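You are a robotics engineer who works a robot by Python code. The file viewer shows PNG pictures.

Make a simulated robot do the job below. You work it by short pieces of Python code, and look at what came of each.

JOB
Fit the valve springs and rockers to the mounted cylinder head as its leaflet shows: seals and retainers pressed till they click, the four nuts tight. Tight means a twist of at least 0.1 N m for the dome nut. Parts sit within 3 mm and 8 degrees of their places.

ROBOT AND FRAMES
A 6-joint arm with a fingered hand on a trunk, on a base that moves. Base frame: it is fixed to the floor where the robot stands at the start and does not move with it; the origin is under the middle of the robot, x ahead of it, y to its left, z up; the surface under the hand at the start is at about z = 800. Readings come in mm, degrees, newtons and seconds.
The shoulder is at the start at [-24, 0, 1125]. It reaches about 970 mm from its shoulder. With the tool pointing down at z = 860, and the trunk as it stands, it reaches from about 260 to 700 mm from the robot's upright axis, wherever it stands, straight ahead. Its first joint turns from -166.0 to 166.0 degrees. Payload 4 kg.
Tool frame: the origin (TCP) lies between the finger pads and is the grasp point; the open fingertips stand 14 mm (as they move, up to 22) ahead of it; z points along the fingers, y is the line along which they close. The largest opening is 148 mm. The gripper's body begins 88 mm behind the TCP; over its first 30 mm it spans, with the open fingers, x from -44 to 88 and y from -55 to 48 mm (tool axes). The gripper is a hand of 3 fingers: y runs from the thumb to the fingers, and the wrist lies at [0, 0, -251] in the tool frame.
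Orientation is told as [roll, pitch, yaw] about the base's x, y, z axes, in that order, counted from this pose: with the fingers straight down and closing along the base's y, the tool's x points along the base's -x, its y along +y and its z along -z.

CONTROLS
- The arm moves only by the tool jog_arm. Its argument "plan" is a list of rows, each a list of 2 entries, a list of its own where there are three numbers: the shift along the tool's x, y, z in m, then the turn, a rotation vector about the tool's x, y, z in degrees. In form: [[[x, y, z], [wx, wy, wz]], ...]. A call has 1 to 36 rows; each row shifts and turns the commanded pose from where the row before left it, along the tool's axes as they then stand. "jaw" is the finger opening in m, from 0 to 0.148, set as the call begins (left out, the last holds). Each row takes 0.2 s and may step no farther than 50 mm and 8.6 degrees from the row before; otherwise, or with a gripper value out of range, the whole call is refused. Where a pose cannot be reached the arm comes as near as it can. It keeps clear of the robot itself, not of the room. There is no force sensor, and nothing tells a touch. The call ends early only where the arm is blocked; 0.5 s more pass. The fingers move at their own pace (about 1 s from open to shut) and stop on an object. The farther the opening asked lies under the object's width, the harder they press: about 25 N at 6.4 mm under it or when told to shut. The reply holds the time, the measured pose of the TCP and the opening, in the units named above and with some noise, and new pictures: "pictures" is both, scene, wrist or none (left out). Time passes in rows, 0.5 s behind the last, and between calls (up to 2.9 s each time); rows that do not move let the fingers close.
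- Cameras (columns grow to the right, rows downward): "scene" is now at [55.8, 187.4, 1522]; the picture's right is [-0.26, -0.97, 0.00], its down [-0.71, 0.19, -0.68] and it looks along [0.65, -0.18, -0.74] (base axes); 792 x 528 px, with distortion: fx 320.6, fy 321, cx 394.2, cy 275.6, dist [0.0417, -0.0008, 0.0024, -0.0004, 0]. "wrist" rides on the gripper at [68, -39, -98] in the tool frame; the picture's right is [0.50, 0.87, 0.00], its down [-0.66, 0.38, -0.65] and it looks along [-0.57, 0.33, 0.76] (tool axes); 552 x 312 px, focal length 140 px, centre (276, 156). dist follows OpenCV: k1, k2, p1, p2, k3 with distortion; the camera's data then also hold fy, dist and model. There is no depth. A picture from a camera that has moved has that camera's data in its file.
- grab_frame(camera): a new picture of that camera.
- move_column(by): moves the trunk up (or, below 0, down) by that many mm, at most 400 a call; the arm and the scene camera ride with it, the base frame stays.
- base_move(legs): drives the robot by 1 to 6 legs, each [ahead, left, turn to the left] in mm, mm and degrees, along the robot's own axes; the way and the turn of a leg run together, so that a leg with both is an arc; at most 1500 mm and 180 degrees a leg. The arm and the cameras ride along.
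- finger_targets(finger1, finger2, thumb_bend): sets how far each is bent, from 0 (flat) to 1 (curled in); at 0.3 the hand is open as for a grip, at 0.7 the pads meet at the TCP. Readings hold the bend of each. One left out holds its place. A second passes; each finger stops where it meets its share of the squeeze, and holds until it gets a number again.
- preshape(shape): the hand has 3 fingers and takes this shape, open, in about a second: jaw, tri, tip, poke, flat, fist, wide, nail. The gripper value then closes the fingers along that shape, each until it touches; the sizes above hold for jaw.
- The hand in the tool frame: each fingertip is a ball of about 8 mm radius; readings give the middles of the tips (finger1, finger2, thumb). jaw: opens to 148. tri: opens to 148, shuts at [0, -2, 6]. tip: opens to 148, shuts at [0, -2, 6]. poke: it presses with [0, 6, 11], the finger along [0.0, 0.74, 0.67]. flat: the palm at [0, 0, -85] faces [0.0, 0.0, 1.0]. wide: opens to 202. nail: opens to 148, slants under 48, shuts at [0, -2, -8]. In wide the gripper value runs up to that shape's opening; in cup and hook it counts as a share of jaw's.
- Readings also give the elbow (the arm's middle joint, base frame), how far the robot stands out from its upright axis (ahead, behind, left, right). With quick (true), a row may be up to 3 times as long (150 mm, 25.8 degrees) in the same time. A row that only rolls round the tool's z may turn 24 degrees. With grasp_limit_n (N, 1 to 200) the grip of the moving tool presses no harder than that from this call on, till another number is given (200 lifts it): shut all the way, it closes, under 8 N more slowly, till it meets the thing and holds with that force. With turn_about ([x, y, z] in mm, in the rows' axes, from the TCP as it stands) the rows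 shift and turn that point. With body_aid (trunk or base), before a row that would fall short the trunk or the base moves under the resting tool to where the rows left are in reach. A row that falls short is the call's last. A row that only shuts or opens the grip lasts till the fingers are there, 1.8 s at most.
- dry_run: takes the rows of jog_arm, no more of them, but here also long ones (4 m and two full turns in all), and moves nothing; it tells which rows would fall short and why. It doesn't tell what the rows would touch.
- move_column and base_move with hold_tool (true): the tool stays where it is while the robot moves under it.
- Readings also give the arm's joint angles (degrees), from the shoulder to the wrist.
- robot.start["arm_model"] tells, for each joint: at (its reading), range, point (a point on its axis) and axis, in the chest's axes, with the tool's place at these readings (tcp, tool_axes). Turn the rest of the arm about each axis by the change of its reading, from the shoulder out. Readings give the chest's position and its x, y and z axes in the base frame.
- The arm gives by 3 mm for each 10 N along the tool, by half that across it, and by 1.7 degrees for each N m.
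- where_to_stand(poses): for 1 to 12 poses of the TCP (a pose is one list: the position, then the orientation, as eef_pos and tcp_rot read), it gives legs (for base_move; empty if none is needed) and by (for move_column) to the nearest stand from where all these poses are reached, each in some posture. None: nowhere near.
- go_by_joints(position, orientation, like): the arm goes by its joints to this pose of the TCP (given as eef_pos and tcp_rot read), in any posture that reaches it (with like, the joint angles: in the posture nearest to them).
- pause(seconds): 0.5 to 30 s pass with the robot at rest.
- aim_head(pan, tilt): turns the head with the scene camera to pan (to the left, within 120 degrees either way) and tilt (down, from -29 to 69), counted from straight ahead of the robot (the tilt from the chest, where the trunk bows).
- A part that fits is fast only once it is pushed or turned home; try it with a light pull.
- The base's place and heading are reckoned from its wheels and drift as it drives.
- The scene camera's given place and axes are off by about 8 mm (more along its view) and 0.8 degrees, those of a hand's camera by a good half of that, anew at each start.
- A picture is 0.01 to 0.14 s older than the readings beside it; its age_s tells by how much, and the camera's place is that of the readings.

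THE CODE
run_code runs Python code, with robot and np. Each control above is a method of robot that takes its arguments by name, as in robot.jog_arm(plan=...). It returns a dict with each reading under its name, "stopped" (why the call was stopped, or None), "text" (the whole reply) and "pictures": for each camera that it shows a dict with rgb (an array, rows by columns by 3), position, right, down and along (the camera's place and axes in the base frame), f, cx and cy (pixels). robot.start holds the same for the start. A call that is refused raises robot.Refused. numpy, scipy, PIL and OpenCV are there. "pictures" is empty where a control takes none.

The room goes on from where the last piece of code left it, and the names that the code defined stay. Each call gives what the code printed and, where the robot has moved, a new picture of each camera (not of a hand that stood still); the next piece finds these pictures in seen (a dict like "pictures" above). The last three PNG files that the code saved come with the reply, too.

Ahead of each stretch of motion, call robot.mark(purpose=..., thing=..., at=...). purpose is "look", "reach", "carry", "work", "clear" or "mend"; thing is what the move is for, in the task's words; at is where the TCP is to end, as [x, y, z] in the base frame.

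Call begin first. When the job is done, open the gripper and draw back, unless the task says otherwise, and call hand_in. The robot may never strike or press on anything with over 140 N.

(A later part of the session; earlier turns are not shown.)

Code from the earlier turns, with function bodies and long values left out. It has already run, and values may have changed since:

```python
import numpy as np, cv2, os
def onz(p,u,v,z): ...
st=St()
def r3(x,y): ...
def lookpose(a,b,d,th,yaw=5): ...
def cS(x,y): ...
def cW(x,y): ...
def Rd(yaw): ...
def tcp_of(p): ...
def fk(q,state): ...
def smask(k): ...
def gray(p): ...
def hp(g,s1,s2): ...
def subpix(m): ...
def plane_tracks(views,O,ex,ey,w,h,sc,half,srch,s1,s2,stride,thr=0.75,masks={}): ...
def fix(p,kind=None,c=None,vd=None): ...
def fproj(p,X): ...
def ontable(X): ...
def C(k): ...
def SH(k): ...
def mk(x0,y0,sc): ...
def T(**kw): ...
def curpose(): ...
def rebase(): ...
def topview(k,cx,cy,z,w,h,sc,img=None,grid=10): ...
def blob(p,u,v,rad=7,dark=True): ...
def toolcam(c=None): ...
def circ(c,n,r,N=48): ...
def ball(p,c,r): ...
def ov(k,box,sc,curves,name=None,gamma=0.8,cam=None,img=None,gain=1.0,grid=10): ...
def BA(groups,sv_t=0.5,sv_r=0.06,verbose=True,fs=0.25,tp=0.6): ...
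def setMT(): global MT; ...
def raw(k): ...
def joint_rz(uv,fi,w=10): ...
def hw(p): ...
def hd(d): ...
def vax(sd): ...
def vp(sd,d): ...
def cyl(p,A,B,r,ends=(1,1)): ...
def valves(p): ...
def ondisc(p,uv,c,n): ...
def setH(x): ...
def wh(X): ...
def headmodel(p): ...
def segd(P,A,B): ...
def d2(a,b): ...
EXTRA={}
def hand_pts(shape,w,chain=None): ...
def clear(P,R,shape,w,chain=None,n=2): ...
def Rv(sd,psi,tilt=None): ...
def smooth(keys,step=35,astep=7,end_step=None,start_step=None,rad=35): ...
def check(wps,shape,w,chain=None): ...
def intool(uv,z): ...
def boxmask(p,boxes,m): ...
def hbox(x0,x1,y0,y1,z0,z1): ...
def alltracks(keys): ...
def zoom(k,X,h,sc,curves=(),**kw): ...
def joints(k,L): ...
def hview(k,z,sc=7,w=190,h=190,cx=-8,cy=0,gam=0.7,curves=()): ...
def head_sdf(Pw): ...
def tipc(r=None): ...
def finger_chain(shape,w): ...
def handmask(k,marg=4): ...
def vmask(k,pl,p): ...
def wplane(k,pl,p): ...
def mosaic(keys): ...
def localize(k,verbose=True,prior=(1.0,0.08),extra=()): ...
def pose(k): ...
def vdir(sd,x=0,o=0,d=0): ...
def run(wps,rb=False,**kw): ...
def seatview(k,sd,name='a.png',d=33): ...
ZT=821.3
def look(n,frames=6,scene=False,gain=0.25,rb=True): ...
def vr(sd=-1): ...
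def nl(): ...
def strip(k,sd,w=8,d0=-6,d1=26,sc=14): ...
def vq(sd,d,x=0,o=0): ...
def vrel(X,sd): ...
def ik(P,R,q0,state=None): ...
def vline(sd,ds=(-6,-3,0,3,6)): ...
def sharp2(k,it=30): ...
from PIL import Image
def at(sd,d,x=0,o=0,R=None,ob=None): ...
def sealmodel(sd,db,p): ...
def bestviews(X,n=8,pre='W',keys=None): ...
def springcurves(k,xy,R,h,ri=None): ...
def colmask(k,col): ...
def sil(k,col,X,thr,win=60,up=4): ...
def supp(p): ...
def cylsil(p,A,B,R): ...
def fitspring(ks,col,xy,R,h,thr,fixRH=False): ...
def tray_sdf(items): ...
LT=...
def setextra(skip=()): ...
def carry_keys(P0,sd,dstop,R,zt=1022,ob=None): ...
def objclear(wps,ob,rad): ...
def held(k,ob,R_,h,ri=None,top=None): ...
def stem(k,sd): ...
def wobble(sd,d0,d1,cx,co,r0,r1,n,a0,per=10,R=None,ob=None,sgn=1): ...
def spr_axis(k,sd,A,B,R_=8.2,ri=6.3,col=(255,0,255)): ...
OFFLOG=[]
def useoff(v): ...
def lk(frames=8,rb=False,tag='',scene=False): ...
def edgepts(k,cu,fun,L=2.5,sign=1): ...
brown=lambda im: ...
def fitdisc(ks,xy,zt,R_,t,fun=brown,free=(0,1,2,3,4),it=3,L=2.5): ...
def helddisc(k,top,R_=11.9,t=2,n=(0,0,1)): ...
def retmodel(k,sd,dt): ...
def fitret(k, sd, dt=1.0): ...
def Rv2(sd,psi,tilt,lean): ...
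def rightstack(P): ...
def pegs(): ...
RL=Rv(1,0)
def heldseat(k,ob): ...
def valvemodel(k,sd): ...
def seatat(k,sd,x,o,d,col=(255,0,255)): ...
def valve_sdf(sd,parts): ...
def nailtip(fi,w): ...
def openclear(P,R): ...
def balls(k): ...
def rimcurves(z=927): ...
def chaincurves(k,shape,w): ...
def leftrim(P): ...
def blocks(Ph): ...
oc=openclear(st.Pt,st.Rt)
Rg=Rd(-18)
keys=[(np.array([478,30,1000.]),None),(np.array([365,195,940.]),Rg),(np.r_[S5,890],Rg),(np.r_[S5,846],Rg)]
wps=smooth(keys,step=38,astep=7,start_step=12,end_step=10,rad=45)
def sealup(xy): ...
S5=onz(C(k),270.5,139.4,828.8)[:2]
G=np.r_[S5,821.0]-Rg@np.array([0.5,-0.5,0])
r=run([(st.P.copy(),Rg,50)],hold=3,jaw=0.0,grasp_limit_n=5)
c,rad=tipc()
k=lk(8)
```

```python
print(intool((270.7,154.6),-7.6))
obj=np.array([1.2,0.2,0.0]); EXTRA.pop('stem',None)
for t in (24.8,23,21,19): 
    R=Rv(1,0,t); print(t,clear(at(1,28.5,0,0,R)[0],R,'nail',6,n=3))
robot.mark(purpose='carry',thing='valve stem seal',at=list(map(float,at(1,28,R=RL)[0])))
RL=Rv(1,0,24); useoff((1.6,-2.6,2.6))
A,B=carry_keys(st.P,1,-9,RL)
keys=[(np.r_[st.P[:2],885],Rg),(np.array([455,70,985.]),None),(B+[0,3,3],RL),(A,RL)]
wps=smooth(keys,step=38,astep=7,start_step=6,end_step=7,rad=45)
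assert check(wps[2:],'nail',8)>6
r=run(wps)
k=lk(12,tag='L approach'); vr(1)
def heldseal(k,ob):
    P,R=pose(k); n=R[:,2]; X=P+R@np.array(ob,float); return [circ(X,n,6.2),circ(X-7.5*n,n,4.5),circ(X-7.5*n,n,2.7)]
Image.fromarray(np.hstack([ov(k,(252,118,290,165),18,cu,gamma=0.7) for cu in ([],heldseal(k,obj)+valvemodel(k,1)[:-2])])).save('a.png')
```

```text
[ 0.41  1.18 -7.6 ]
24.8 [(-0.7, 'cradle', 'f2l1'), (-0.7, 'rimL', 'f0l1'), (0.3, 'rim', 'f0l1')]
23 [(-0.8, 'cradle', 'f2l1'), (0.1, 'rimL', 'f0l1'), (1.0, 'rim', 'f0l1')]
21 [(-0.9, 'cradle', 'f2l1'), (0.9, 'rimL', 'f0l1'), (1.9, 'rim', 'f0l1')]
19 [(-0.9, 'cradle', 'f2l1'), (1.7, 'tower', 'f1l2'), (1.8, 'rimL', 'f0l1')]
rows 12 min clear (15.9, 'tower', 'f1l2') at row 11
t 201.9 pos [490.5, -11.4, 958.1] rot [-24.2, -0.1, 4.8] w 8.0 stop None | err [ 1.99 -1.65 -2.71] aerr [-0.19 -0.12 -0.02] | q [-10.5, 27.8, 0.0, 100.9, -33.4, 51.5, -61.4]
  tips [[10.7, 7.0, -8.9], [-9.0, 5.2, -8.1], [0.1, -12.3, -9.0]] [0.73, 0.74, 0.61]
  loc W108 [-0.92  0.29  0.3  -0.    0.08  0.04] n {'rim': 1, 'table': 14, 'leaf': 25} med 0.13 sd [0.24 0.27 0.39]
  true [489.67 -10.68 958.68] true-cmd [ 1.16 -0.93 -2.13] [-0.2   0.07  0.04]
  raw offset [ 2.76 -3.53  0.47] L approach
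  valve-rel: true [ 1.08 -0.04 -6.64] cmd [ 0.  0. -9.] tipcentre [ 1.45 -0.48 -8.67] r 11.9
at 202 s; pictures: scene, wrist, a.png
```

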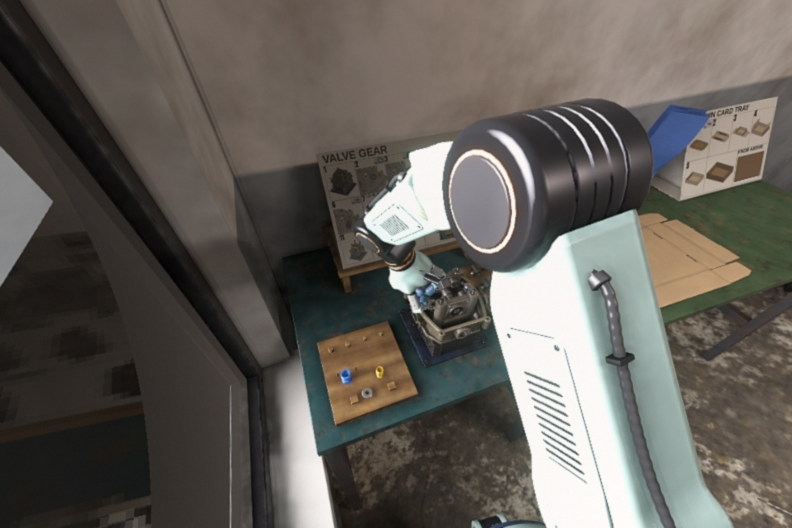

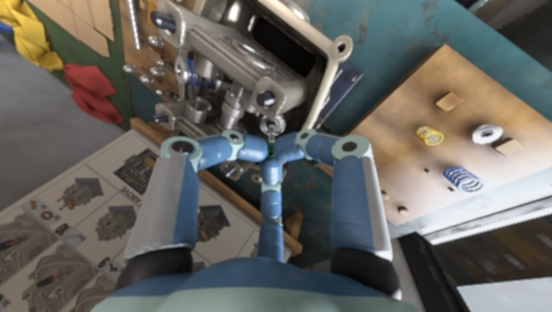

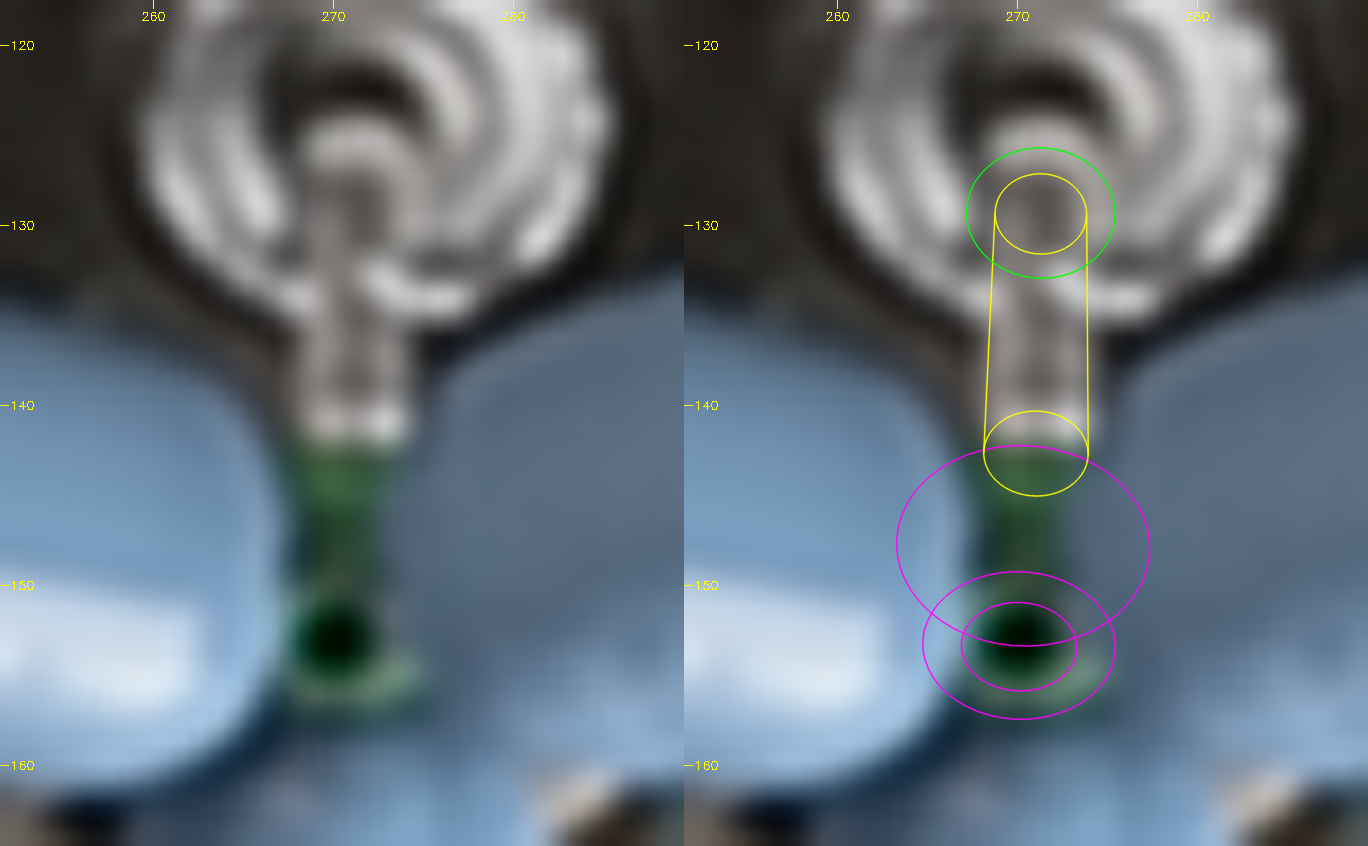

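```python
obj=np.array([0.85,0.45,0.5]); useoff(OFFLOG[-1][3]); vr(1)
r=run([at(1,-3,0.2,-0.2,RL),at(1,0.5,0.3,-0.3,RL)])
k=lk(12,tag='L near'); vr(1)
Image.fromarray(np.hstack([ov(k,(252,122,290,165),18,cu,gamma=0.7) for cu in ([],heldseal(k,obj)+valvemodel(k,1)[:-2])])).save('a.png')
```

```text
valve-rel: true [ 1.43  0.22 -6.14] cmd [ 1.43  0.22 -6.14] tipcentre [ 1.45 -0.48 -8.67] r 11.9
t 202.6 pos [488.9, -14.1, 953.9] rot [-24.3, -0.2, 4.8] w 8.0 stop None | err [ 0.08 -0.08  1.03] aerr [-0.28 -0.22 -0.02] | q [-10.2, 27.9, 0.0, 101.5, -33.9, 50.6, -61.0]
  tips [[10.5, 7.0, -8.6], [-9.0, 5.2, -8.1], [-0.2, -11.0, -8.7]] [0.73, 0.74, 0.61]
  loc W109 [-0.24  0.52 -0.3  -0.02  0.03  0.05] n {'rim': 1, 'table': 14, 'leaf': 25} med 0.14 sd [0.24 0.27 0.34]
  true [488.03 -13.56 954.12] true-cmd [-0.79  0.46  1.26] [-0.3  -0.14  0.01]
  raw offset [ 1.97 -3.07  1.73] L near
  valve-rel: true [-0.45 -0.36 -0.86] cmd [ 0.3 -0.3  0.5] tipcentre [ 1.29  0.3  -8.47] r 11.4
at 203 s; pictures: scene, wrist, a.png
```

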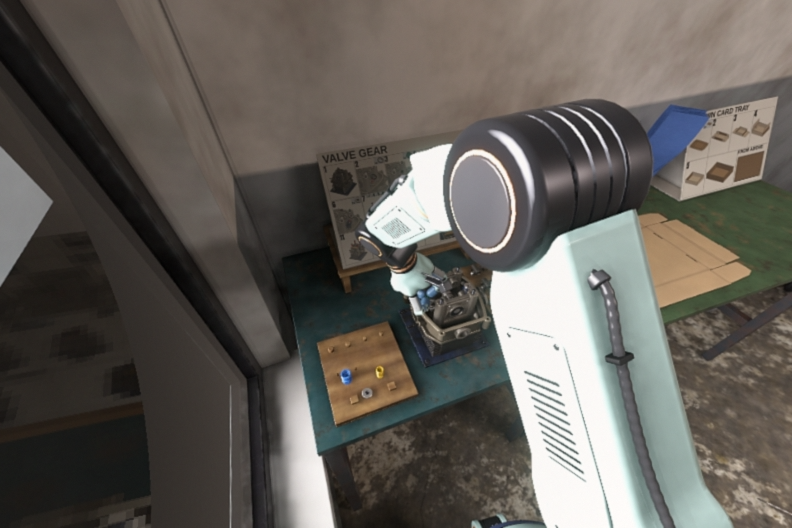

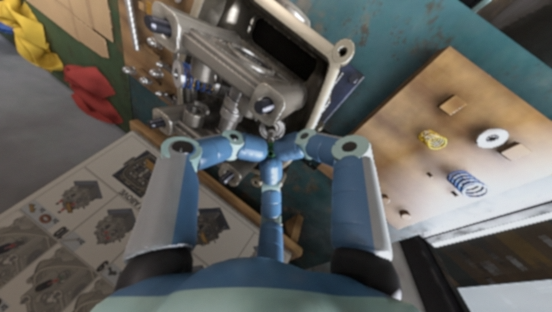

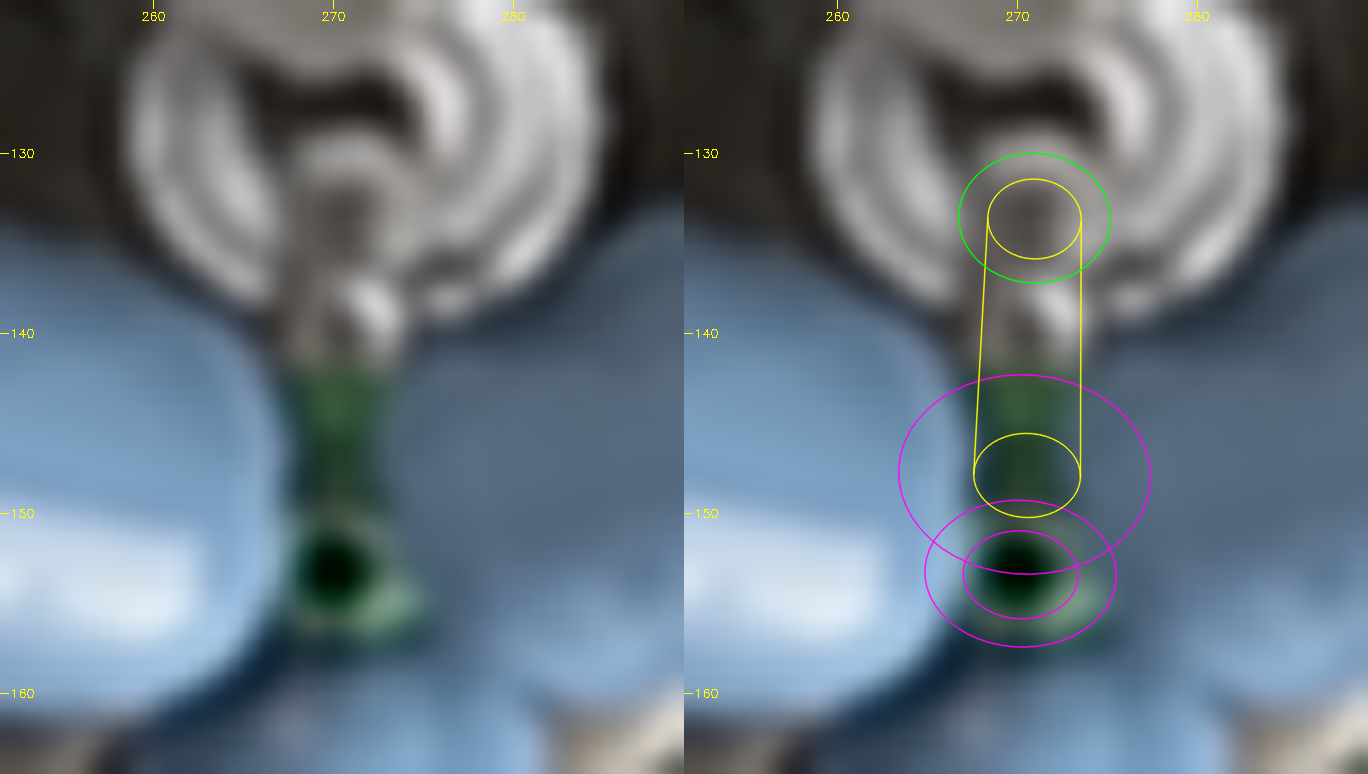

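```python
r=run([at(1,2.3,0.7,0.0,RL),at(1,4,0.7,0.0,RL),at(1,5.5,0.7,0.0,RL),at(1,7,0.7,0,RL)])
k=lk(10,tag='L near'); vr(1)
Image.fromarray(np.hstack([ov(k,(252,122,290,165),18,cu,gamma=0.7) for cu in ([],heldseal(k,obj)+valvemodel(k,1)[:-2])])).save('a.png')
```

```text
t 203.7 pos [488.8, -16.1, 948.5] rot [-24.3, -0.3, 4.8] w 7.9 stop None | err [-0.62  0.33  1.66] aerr [-0.27 -0.32 -0.02] | q [-10.0, 28.5, 0.0, 101.5, -34.2, 50.1, -60.8]
  tips [[10.1, 7.0, -8.3], [-8.8, 5.0, -9.0], [-0.2, -11.0, -8.7]] [0.73, 0.74, 0.61]
  loc W110 [ 0.13 -0.04  0.48 -0.04 -0.05  0.02] n {'rim': 1, 'table': 11, 'leaf': 25} med 0.15 sd [0.24 0.27 0.36]
  true [488.28 -15.81 949.81] true-cmd [-1.14  0.62  2.97] [-0.3  -0.13  0.02]
  raw offset [ 1.63 -2.91  3.44] L near
  valve-rel: true [-0.38 -0.6   4.01] cmd [0.7 0.  7. ] tipcentre [ 1.27  0.1  -8.67] r 11.2
at 204 s; pictures: scene, wrist, a.png
```

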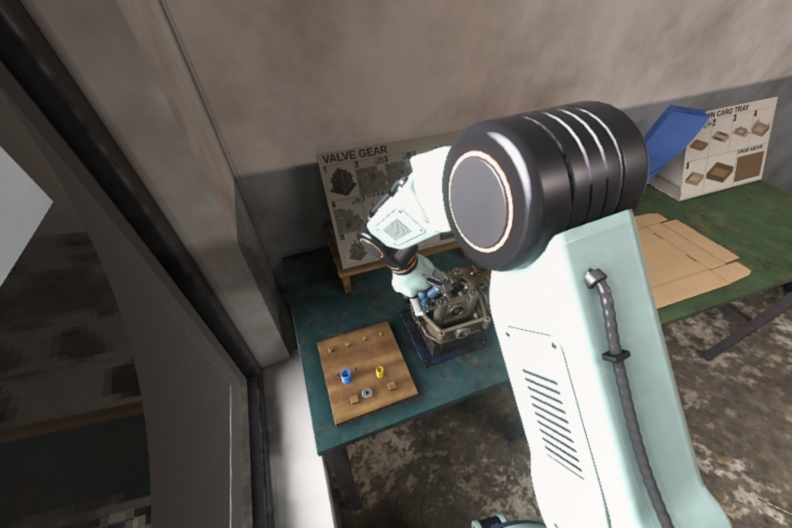

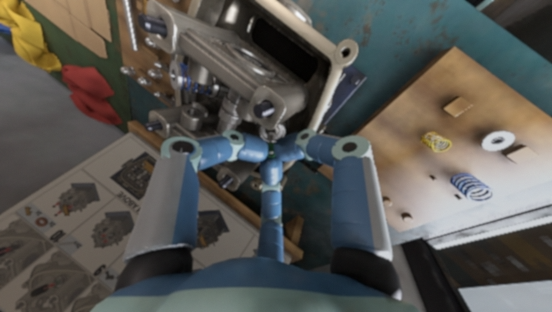

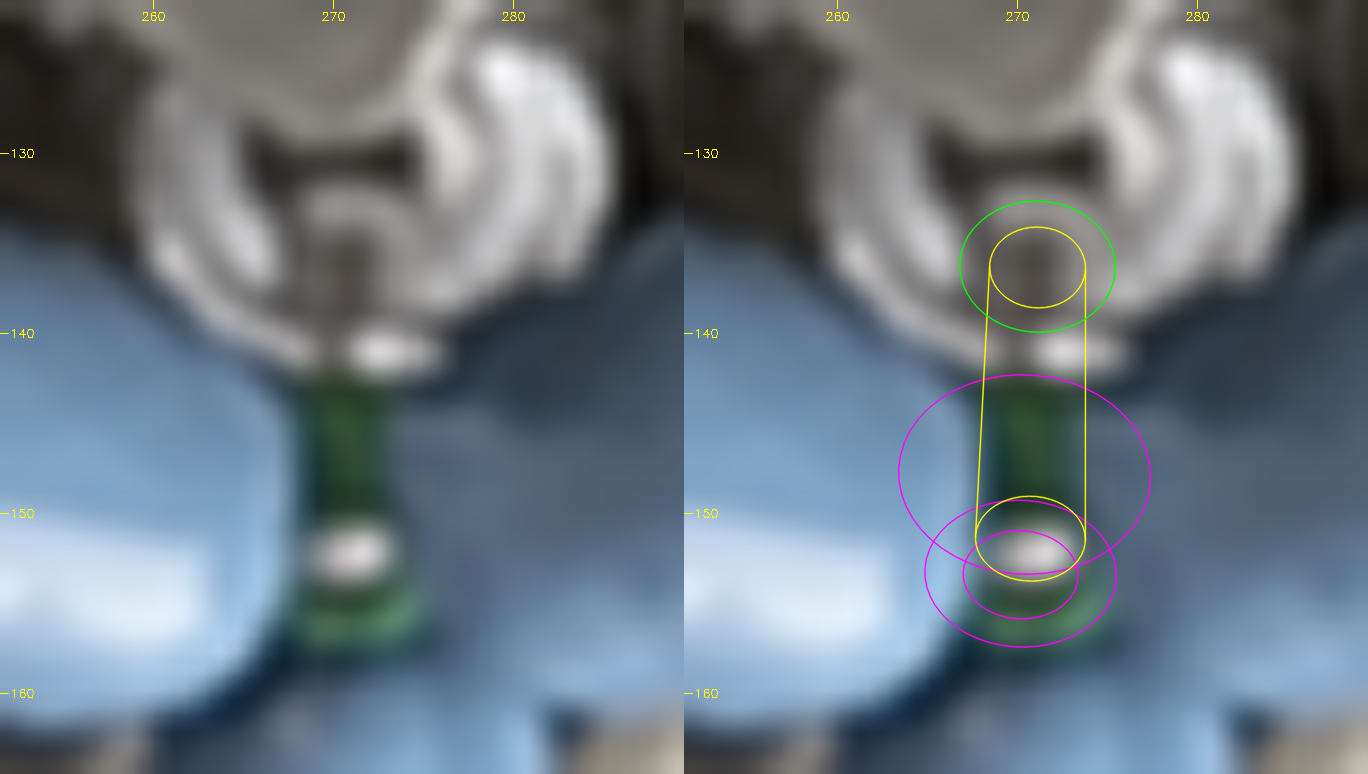

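```python
robot.mark(purpose='work',thing='valve stem seal',at=list(map(float,at(1,28,R=RL)[0])))
RP=Rv(1,0,21.5)
r=run([at(1,9.5,0.9,0.3,RL),at(1,13,1.0,0.4,RL)]+[at(1,d,1.0,0.4,Rv(1,0,t)) for d,t in ((17,23.5),(21,22.8),(24.5,22),(27,21.5),(29.5,21.5),(31.5,21.5),(33.5,21.5))])
k=lk(8,tag='L press'); vr(1); print(clear(st.Pt,st.Rt,'nail',6,n=3))
Image.fromarray(np.hstack([ov(k,(245,130,295,185),15,cu,gamma=0.7) for cu in ([],heldseal(k,obj)+valvemodel(k,1)[:-2])])).save('a.png')
```

```text
t 205.8 pos [489.3, -25.7, 927.6] rot [-21.5, 0.2, 4.8] w 8.4 stop None | err [-1.33  1.45  4.99] aerr [-0.02  0.2  -0.02] | q [-7.6, 30.1, 0.0, 102.0, -31.8, 46.3, -63.8]
  tips [[10.2, 6.6, -9.2], [-8.8, 5.0, -9.0], [0.2, -11.3, -8.5]] [0.73, 0.74, 0.61]
  loc W111 [ 0.1   1.18  1.35 -0.04 -0.06  0.05] n {'rim': 1, 'table': 2, 'leaf': 17} med 0.15 sd [0.24 0.24 0.42]
  true [488.54 -24.5  928.84] true-cmd [-2.08  2.65  6.23] [-0.01  0.15  0.03]
  raw offset [ 0.68 -0.88  6.7 ] L press
  valve-rel: true [-0.86  0.34 26.66] cmd [ 1.   0.4 33.5] tipcentre [ 1.2  -0.11 -8.9 ] r 11.2
[(0.5, 'cradle', 'f2l1'), (2.4, 'rimL', 'f0l1'), (3.1, 'rim', 'f0l1')]
at 206 s; pictures: scene, wrist, a.png
```

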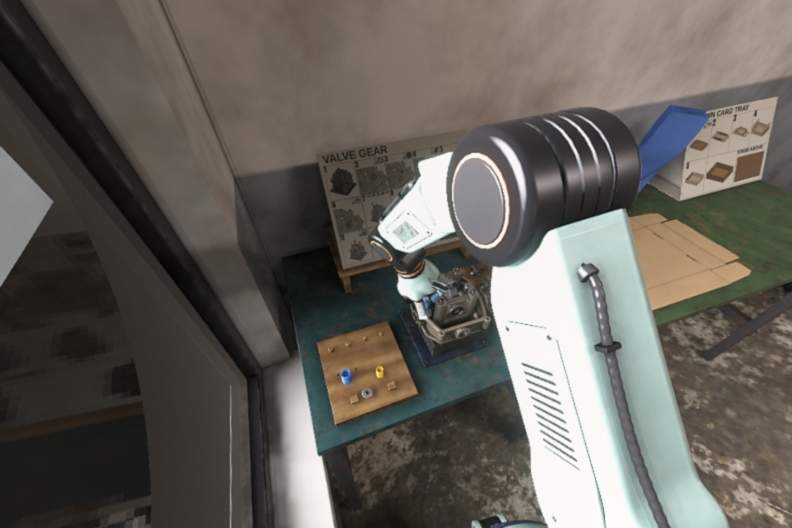

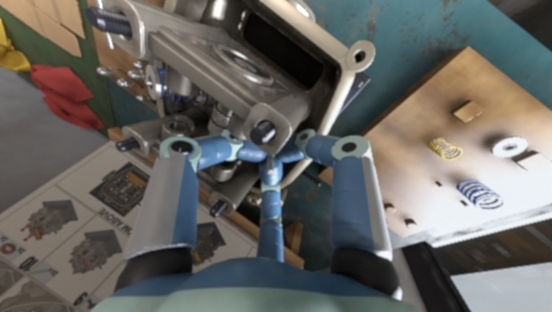

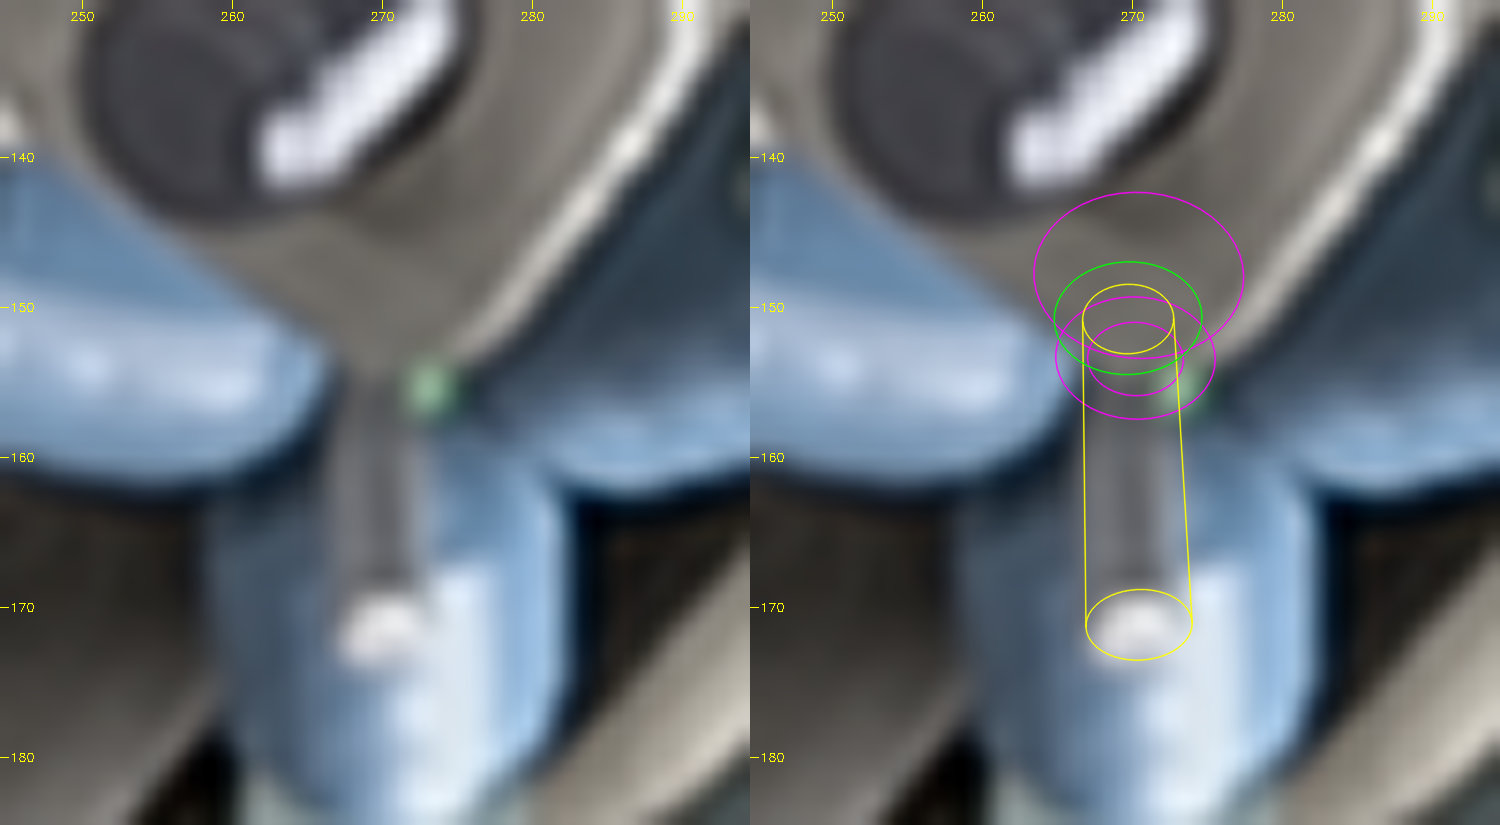

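```python
r=run([at(1,d,0.8,0.2,RP) for d in (33.5,35,36.5,38,39)],jaw=0.0,grasp_limit_n=15)
k=lk(8,tag='L press'); vr(1); print(clear(st.Pt,st.Rt,'nail',6,n=3))
Image.fromarray(np.hstack([ov(q,(245,130,295,185),15,valvemodel(q,1)[:-2],gamma=0.7) for q in ('W111',k)])).save('a.png')
```

```text
t 206.8 pos [489.7, -24.8, 927.0] rot [-21.1, 0.4, 4.6] w 8.8 stop None | err [-0.94  4.85  9.3 ] aerr [ 0.37  0.43 -0.23] | q [-7.2, 30.3, 0.0, 101.6, -31.1, 46.4, -64.7]
  tips [[10.2, 6.6, -9.2], [-8.8, 5.0, -9.0], [0.2, -11.3, -8.5]] [0.73, 0.74, 0.61]
  loc W112 [ 0.34  0.53  1.38 -0.04 -0.08  0.12] n {'rim': 1, 'table': 2, 'leaf': 17} med 0.14 sd [0.23 0.23 0.41]
  true [488.61 -25.3  927.69] true-cmd [-2.03  4.34  9.99] [ 0.3   0.42 -0.07]
  raw offset [ 0.73  0.81 10.46] L press
  valve-rel: true [-0.86  0.09 28.04] cmd [ 0.8  0.2 39. ] tipcentre [ 1.2  -0.11 -8.9 ] r 11.2
[(0.2, 'cradle', 'f2l1'), (1.8, 'rimL', 'f0l1'), (2.6, 'rim', 'f0l1')]
at 207 s; pictures: scene, wrist, a.png
```

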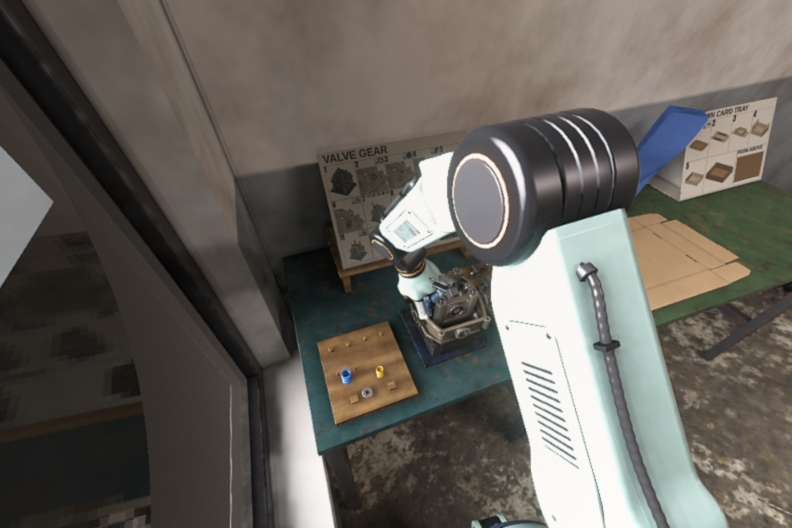

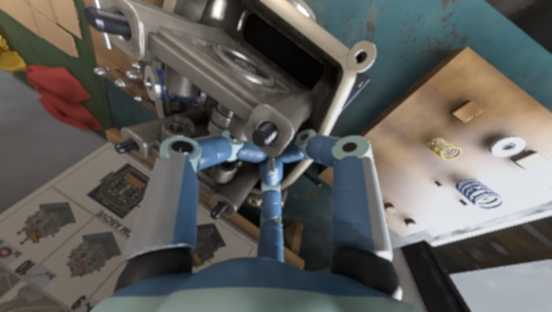

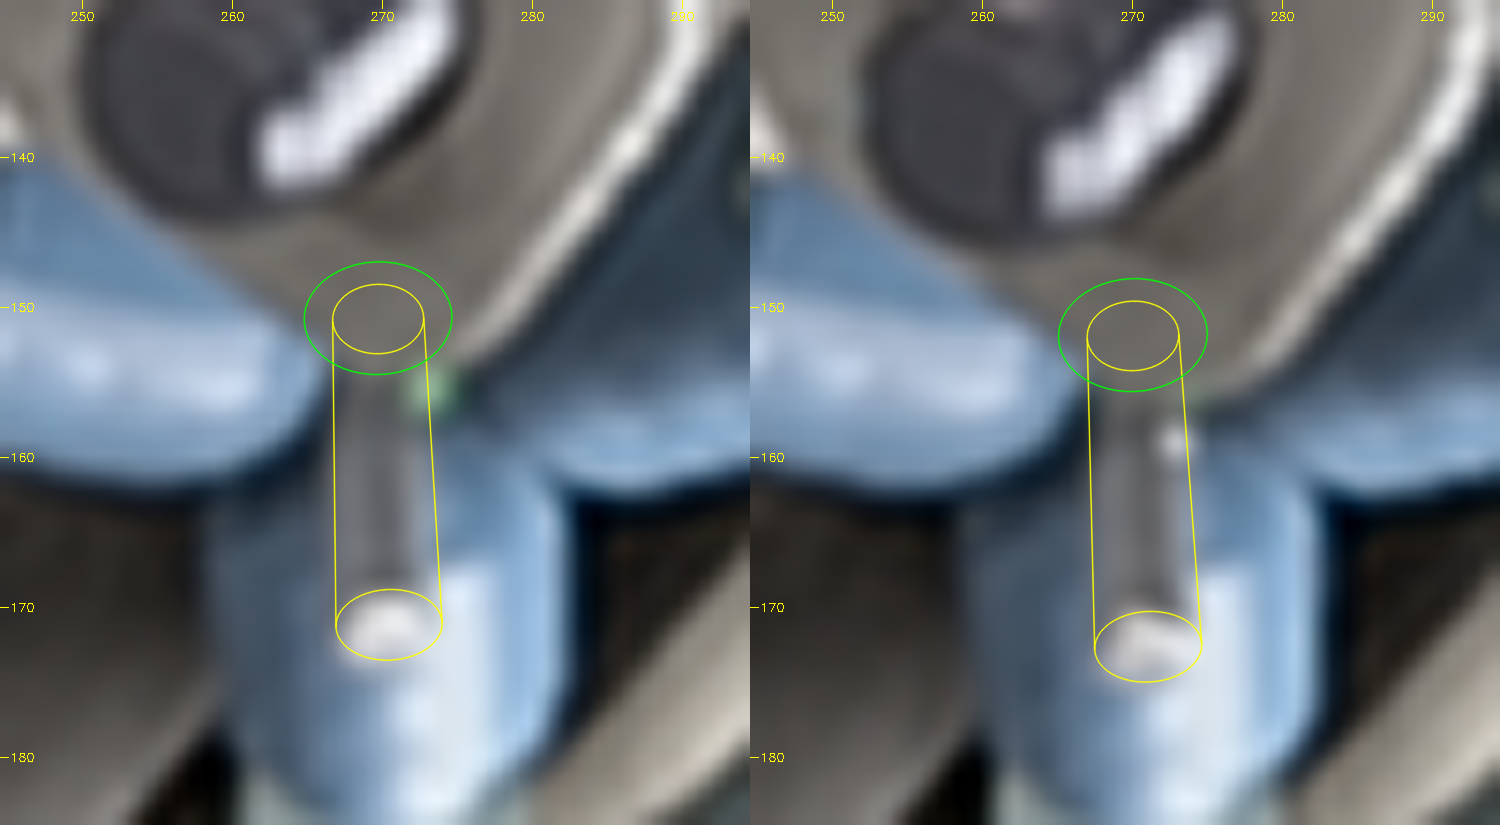

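```python
r=run([at(1,d,0.5,0.2,Rv(1,0,t)) for d,t in ((34,21.5),(30.5,21.5),(28,21.5),(26,21.5),(24,22),(22,22.5),(19,23),(15,24),(10,24.8))],jaw=0.0,grasp_limit_n=3)
k=lk(10,tag='L up'); vr(1)
def sealmodel(sd,db):
    a=vax(sd); return [(circ(vq(sd,db),a,6.2),(255,255,0)),(circ(vq(sd,db-7.5),a,4.5),(255,0,0)),(circ(vq(sd,db-7.5),a,2.65),(255,0,255)),(circ(vq(sd,0),a,2.65),(255,0,255))]
Image.fromarray(np.hstack([ov(q,(252,120,287,166),16,cu,gamma=0.6) for q,cu in ((k,[]),(k,sealmodel(1,28)),('W51',sealmodel(-1,28)))])).save('a.png')
```

```text
t 209.1 pos [489.0, -17.7, 944.2] rot [-24.9, 0.0, 4.7] w 4.9 stop None | err [-0.31 -0.19  0.16] aerr [-0.1  -0.01 -0.12] | q [-10.1, 29.1, 0.0, 101.4, -34.9, 50.1, -60.1]
  tips [[8.9, 5.7, -8.7], [-7.5, 4.2, -10.7], [-0.6, -9.7, -9.2]] [0.74, 0.75, 0.62]
  loc W113 [-0.58 -0.25 -0.42  0.01  0.05  0.1 ] n {'rim': 1, 'table': 8, 'leaf': 25} med 0.13 sd [0.23 0.25 0.38]
  true [488.38 -17.1  945.87] true-cmd [-0.93  0.41  1.83] [-0.08  0.05 -0.01]
  raw offset [ 1.83 -3.12  2.31] L up
  valve-rel: true [-0.39 -0.13  8.13] cmd [ 0.5  0.2 10. ] tipcentre [ 1.17 -0.16 -9.53] r 9.7
at 209 s; pictures: scene, wrist, a.png
```

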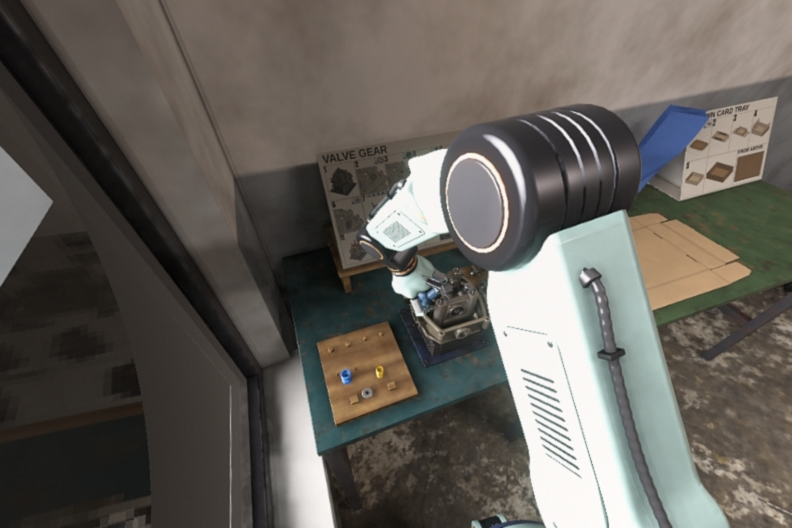

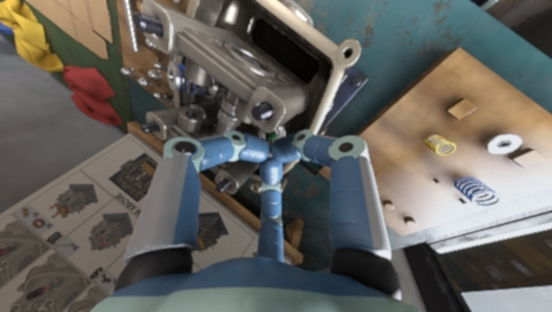

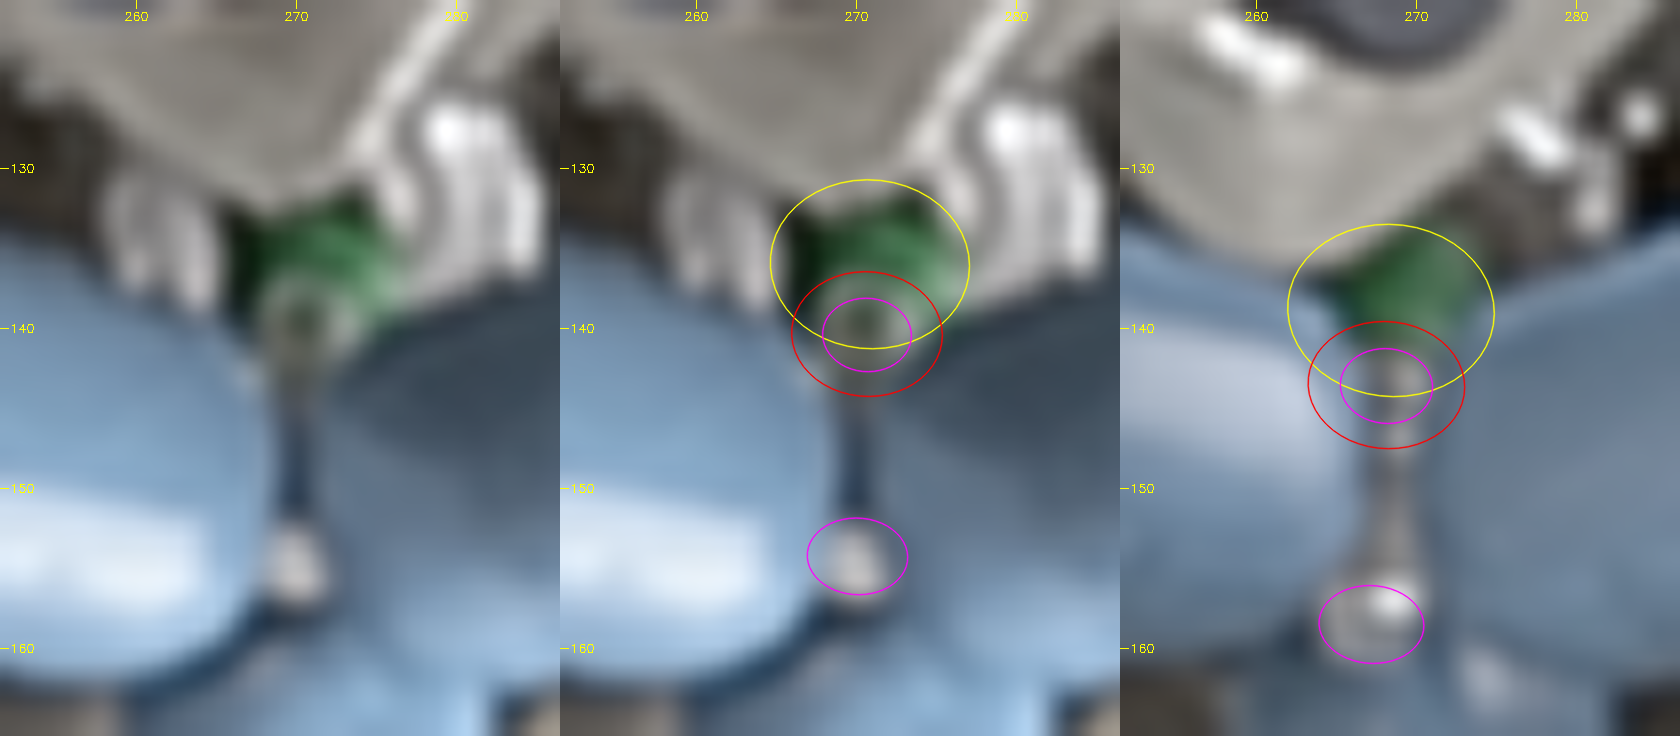

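```python
LT.pop('seal2',None); setextra(('in2',)); S1=np.array(LT['in2'][:2]); Rg=Rd(-10); RL=Rv(1,0)
print(clear(np.r_[S1,834.5],Rg,'nail',27,n=2))
useoff((2.0,-2.8,2.6))
keys=[(vq(1,-22),RL),(np.array([465,50,985.]),None),(np.r_[S1,925],Rg),(np.r_[S1,866],Rg)]
wps=smooth(keys,step=38,astep=7,start_step=8,end_step=10,rad=40)
assert check(wps,'nail',27)>4
robot.mark(purpose='reach',thing='inner valve spring',at=[float(S1[0]),float(S1[1]),834.5])
r=run([(st.P.copy(),st.R.copy(),50)]+wps,jaw=0.026,grasp_limit_n=200)
k=lk(6,tag='tray approach'); v=fitspring([k],'y',S1,8.2,27,0.22,fixRH=True)
Image.fromarray(np.hstack([zoom(k,np.r_[S1,840],30,12,cu,gamma=0.8) for cu in ([],springcurves(k,v[:2],8.2,27))])).save('a.png')
```

```text
[(11.5, 'parts', 'f0l2'), (19.4, 'blocks', 'f2l2')]
rows 10 min clear (13.3, 'boss', 'f2l2') at row 0
t 212.6 pos [399.0, 128.3, 862.1] rot [-0.4, -0.1, -10.1] w 25.9 stop None | err [ 1.56  0.72 -3.9 ] aerr [-0.41 -0.03 -0.1 ] | q [-17.0, 29.2, 0.0, 116.6, -5.5, 27.1, -58.3]
  tips [[18.4, 10.2, -8.5], [-17.8, 10.8, -8.0], [-0.2, -21.1, -7.4]] [0.68, 0.68, 0.56]
  loc W114 [ 0.39  0.04 -0.02 -0.01  0.01  0.02] n {'table': 4} med 0.1 sd [0.36 0.47 0.45]
  true [399.03 127.9  862.58] true-cmd [ 1.58  0.31 -3.42] [-0.3  -0.01  0.14]
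  raw offset [ 3.58 -2.49 -0.82] tray approach
[397.64 127.53   8.2   27.    -0.05] res [0.24]
at 213 s; pictures: scene, wrist, a.png
```

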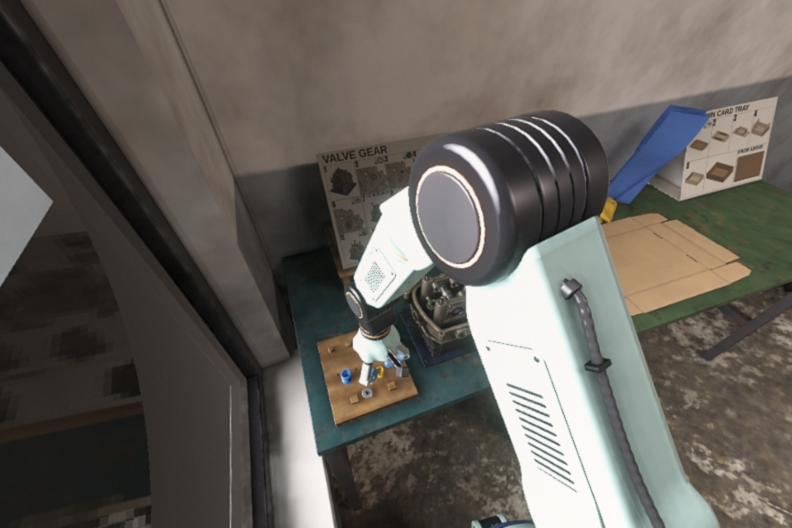

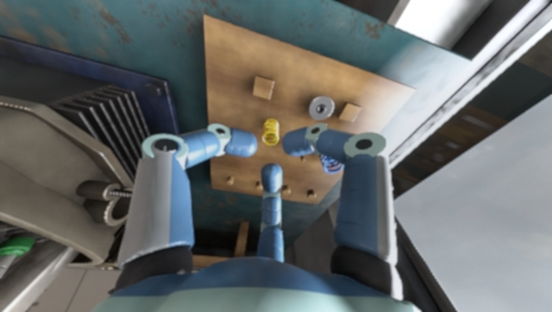

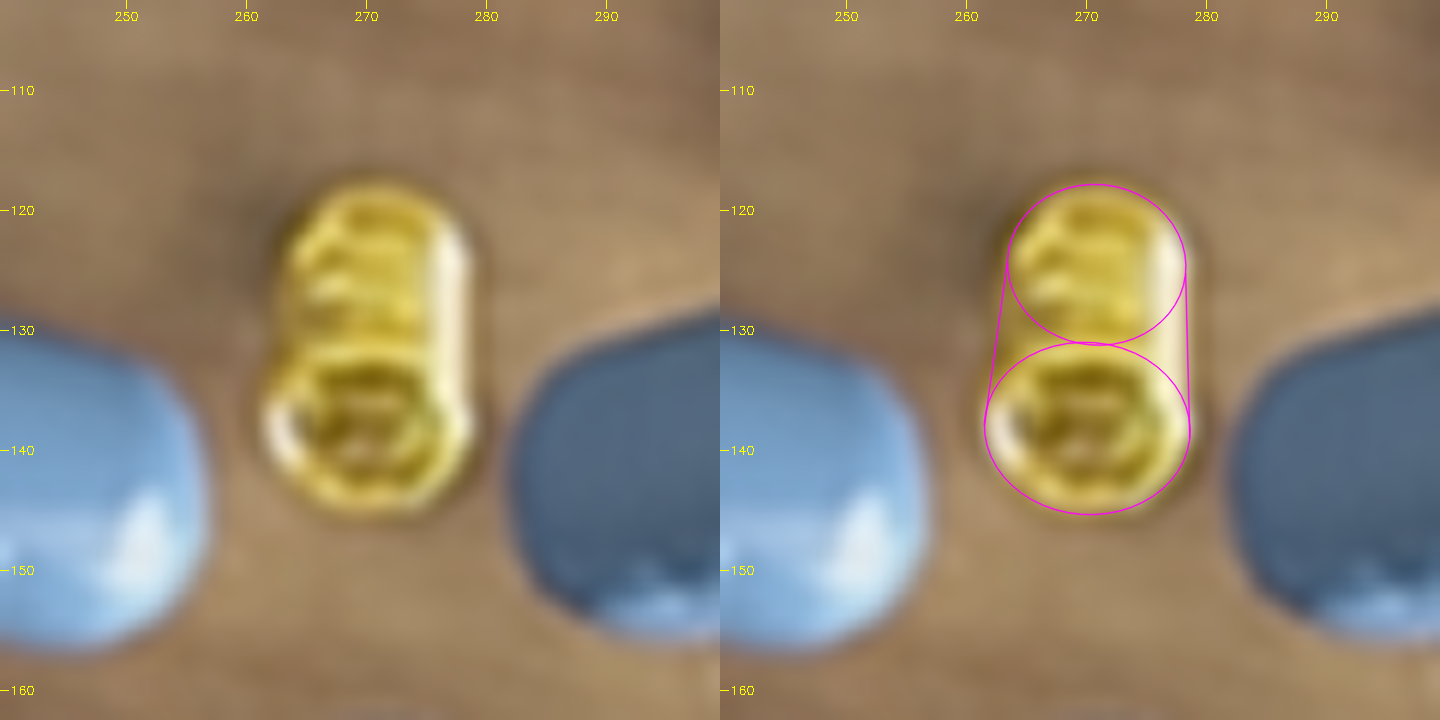

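```python
S1=v[:2]; useoff((2.8,-2.7,0.6))
G=np.r_[S1,835.0]-Rg@np.array([0.3,-0.5,0])
r=run([(np.r_[G[:2],z],Rg,50) for z in (855,846,839,G[2])])
k=lk(6,tag='tray down'); v=fitspring([k],'y',S1,8.2,27,0.22,fixRH=True)
X=st.Rt.T@(np.r_[v[:2],ZT]-st.Pt); print('spring in tool',X,st.Rt.T@(np.r_[S1,ZT]-st.Pt),tipc())
Image.fromarray(np.hstack([zoom(k,np.r_[S1,840],30,12,cu,gamma=0.8) for cu in ([],springcurves(k,v[:2],8.2,27))])).save('a.png')
```

```text
t 213.6 pos [397.9, 126.7, 833.7] rot [-0.4, -0.1, -10.1] w 25.9 stop None | err [-0.12 -1.27 -1.3 ] aerr [-0.41 -0.03 -0.1 ] | q [-16.8, 32.9, 0.0, 116.7, -6.2, 23.4, -57.6]
  tips [[18.4, 10.2, -8.5], [-17.8, 10.8, -8.0], [-0.2, -21.1, -7.4]] [0.68, 0.68, 0.56]
no matches
  true [396.52 127.   834.49] true-cmd [-1.51 -0.97 -0.51] [-0.41 -0.04  0.09]
  raw offset [ 1.29 -3.67  0.09] tray down
[397.46 127.39   8.2   27.    -0.9 ] res [0.52]
spring in tool [-0.84  0.64 13.18] [-0.99  0.81 13.18] (array([ 0.12, -0.12, -7.97]), np.float64(20.9864568701982))
at 214 s; pictures: scene, wrist, a.png
```

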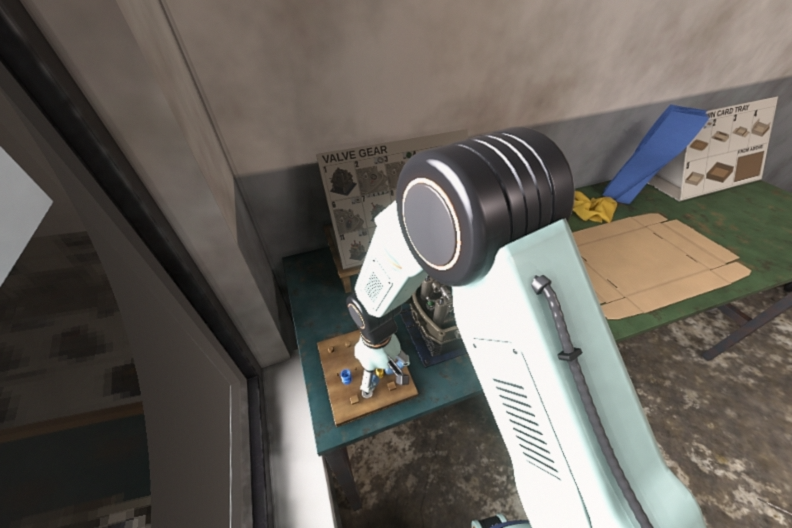

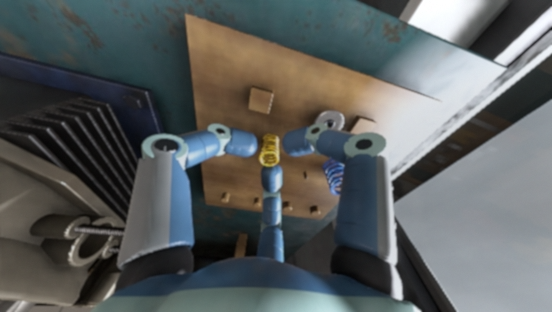

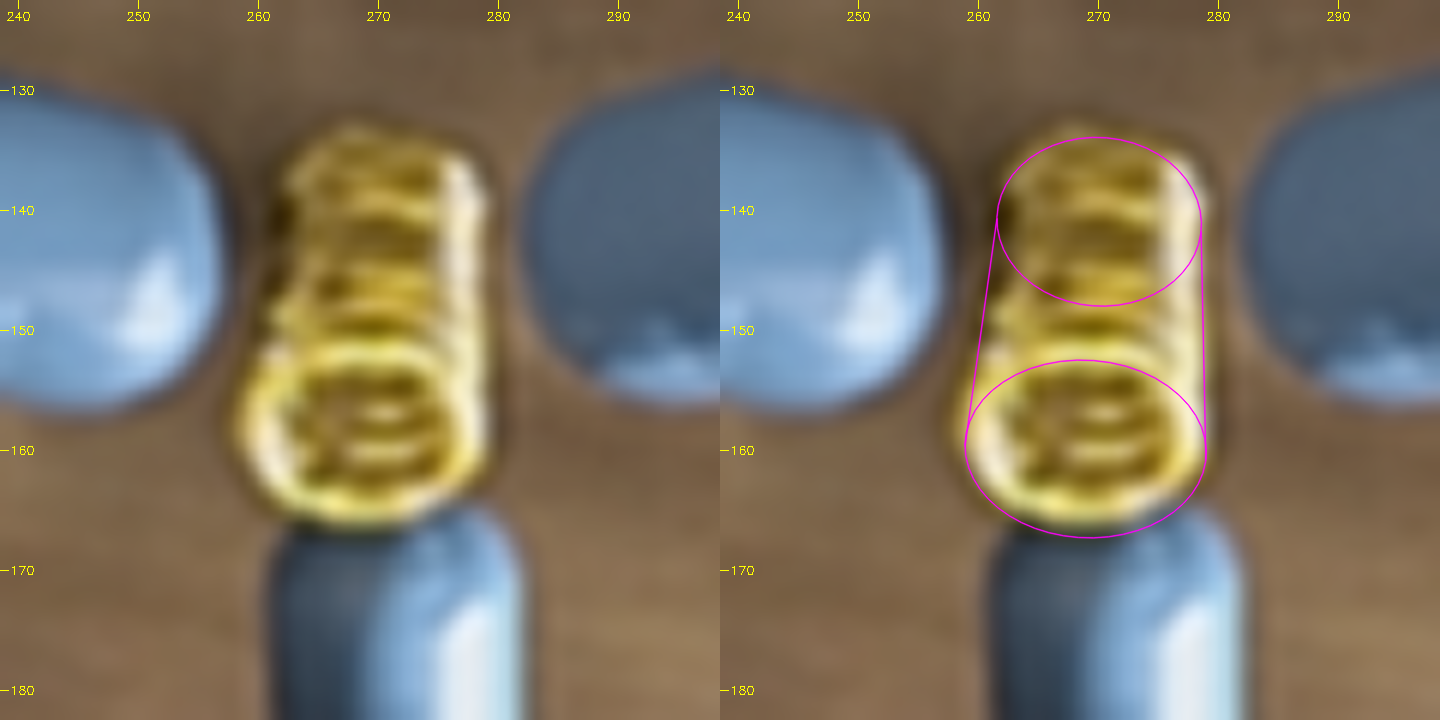

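```python
r=run([(st.P.copy(),st.R.copy(),50)],hold=4,jaw=0.0,grasp_limit_n=5); c,rad=tipc(); print(c,rad)
assert 13<rad<16
obj=np.array([0.3,-0.3,12.8]); LT.pop('in2'); setextra()
robot.mark(purpose='carry',thing='inner valve spring',at=list(map(float,at(1,35.3,R=RL)[0])))
useoff((2.3,-3.2,1.2))
A,B=carry_keys(st.P,1,-6,RL)
keys=[(np.r_[st.P[:2],895],Rg),(np.array([460,62,1000.]),None),(B+[0,3,3],RL),(A,RL)]
wps=smooth(keys,step=38,astep=7,start_step=8,end_step=7,rad=45)
assert check(wps[1:],'nail',14)>6; objclear(wps[2:],obj,8.2)
r=run(wps)
k=lk(10,tag='L approach'); vr(1)
Image.fromarray(np.hstack([ov(k,(245,110,295,175),14,cu,gamma=0.7) for cu in ([],held(k,obj,8.2,27,6.4)+stem(k,1)+[(circ(vq(1,28),vax(1),6.2),(0,255,0))])])).save('a.png')
```

```text
t 215.2 pos [397.6, 126.3, 833.6] rot [-0.4, -0.1, -10.1] w 13.8 stop None | err [-0.42 -1.67 -1.4 ] aerr [-0.41 -0.03 -0.1 ] | q [-16.8, 32.9, 0.0, 116.7, -6.2, 23.3, -57.6]
  tips [[12.1, 5.8, -8.9], [-12.0, 5.6, -9.5], [0.4, -15.4, -7.6]] [0.72, 0.72, 0.59]
[ 0.11 -1.41 -8.67] 13.992156627872694
rows 10 min clear (20.2, 'tower', 'f1l2') at row 9
object clear (20.42596501530295, 'tower') row 8
t 217.9 pos [485.9, -4.1, 972.1] rot [-25.0, 0.3, 4.6] w 13.8 stop None | err [-1.33  1.17  2.6 ] aerr [-0.22  0.28 -0.22] | q [-11.7, 26.4, 0.0, 100.7, -33.3, 53.8, -61.1]
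  tips [[11.3, 5.8, -8.9], [-11.5, 4.4, -8.3], [0.4, -15.4, -7.6]] [0.73, 0.73, 0.59]
  loc W116 [ 0.77  0.09 -0.23 -0.02 -0.    0.11] n {'rim': 1, 'table': 19, 'leaf': 26} med 0.12 sd [0.24 0.24 0.3 ]
  true [486.07  -3.93 973.4 ] true-cmd [-1.15  1.35  3.9 ] [-0.19  0.19 -0.07]
  raw offset [ 1.15 -1.85  5.1 ] L approach
  valve-rel: true [ -1.08  -0.37 -10.15] cmd [ 0.  0. -6.] tipcentre [ 0.33 -1.96 -8.27] r 13.4
at 218 s; pictures: scene, wrist, a.png
```

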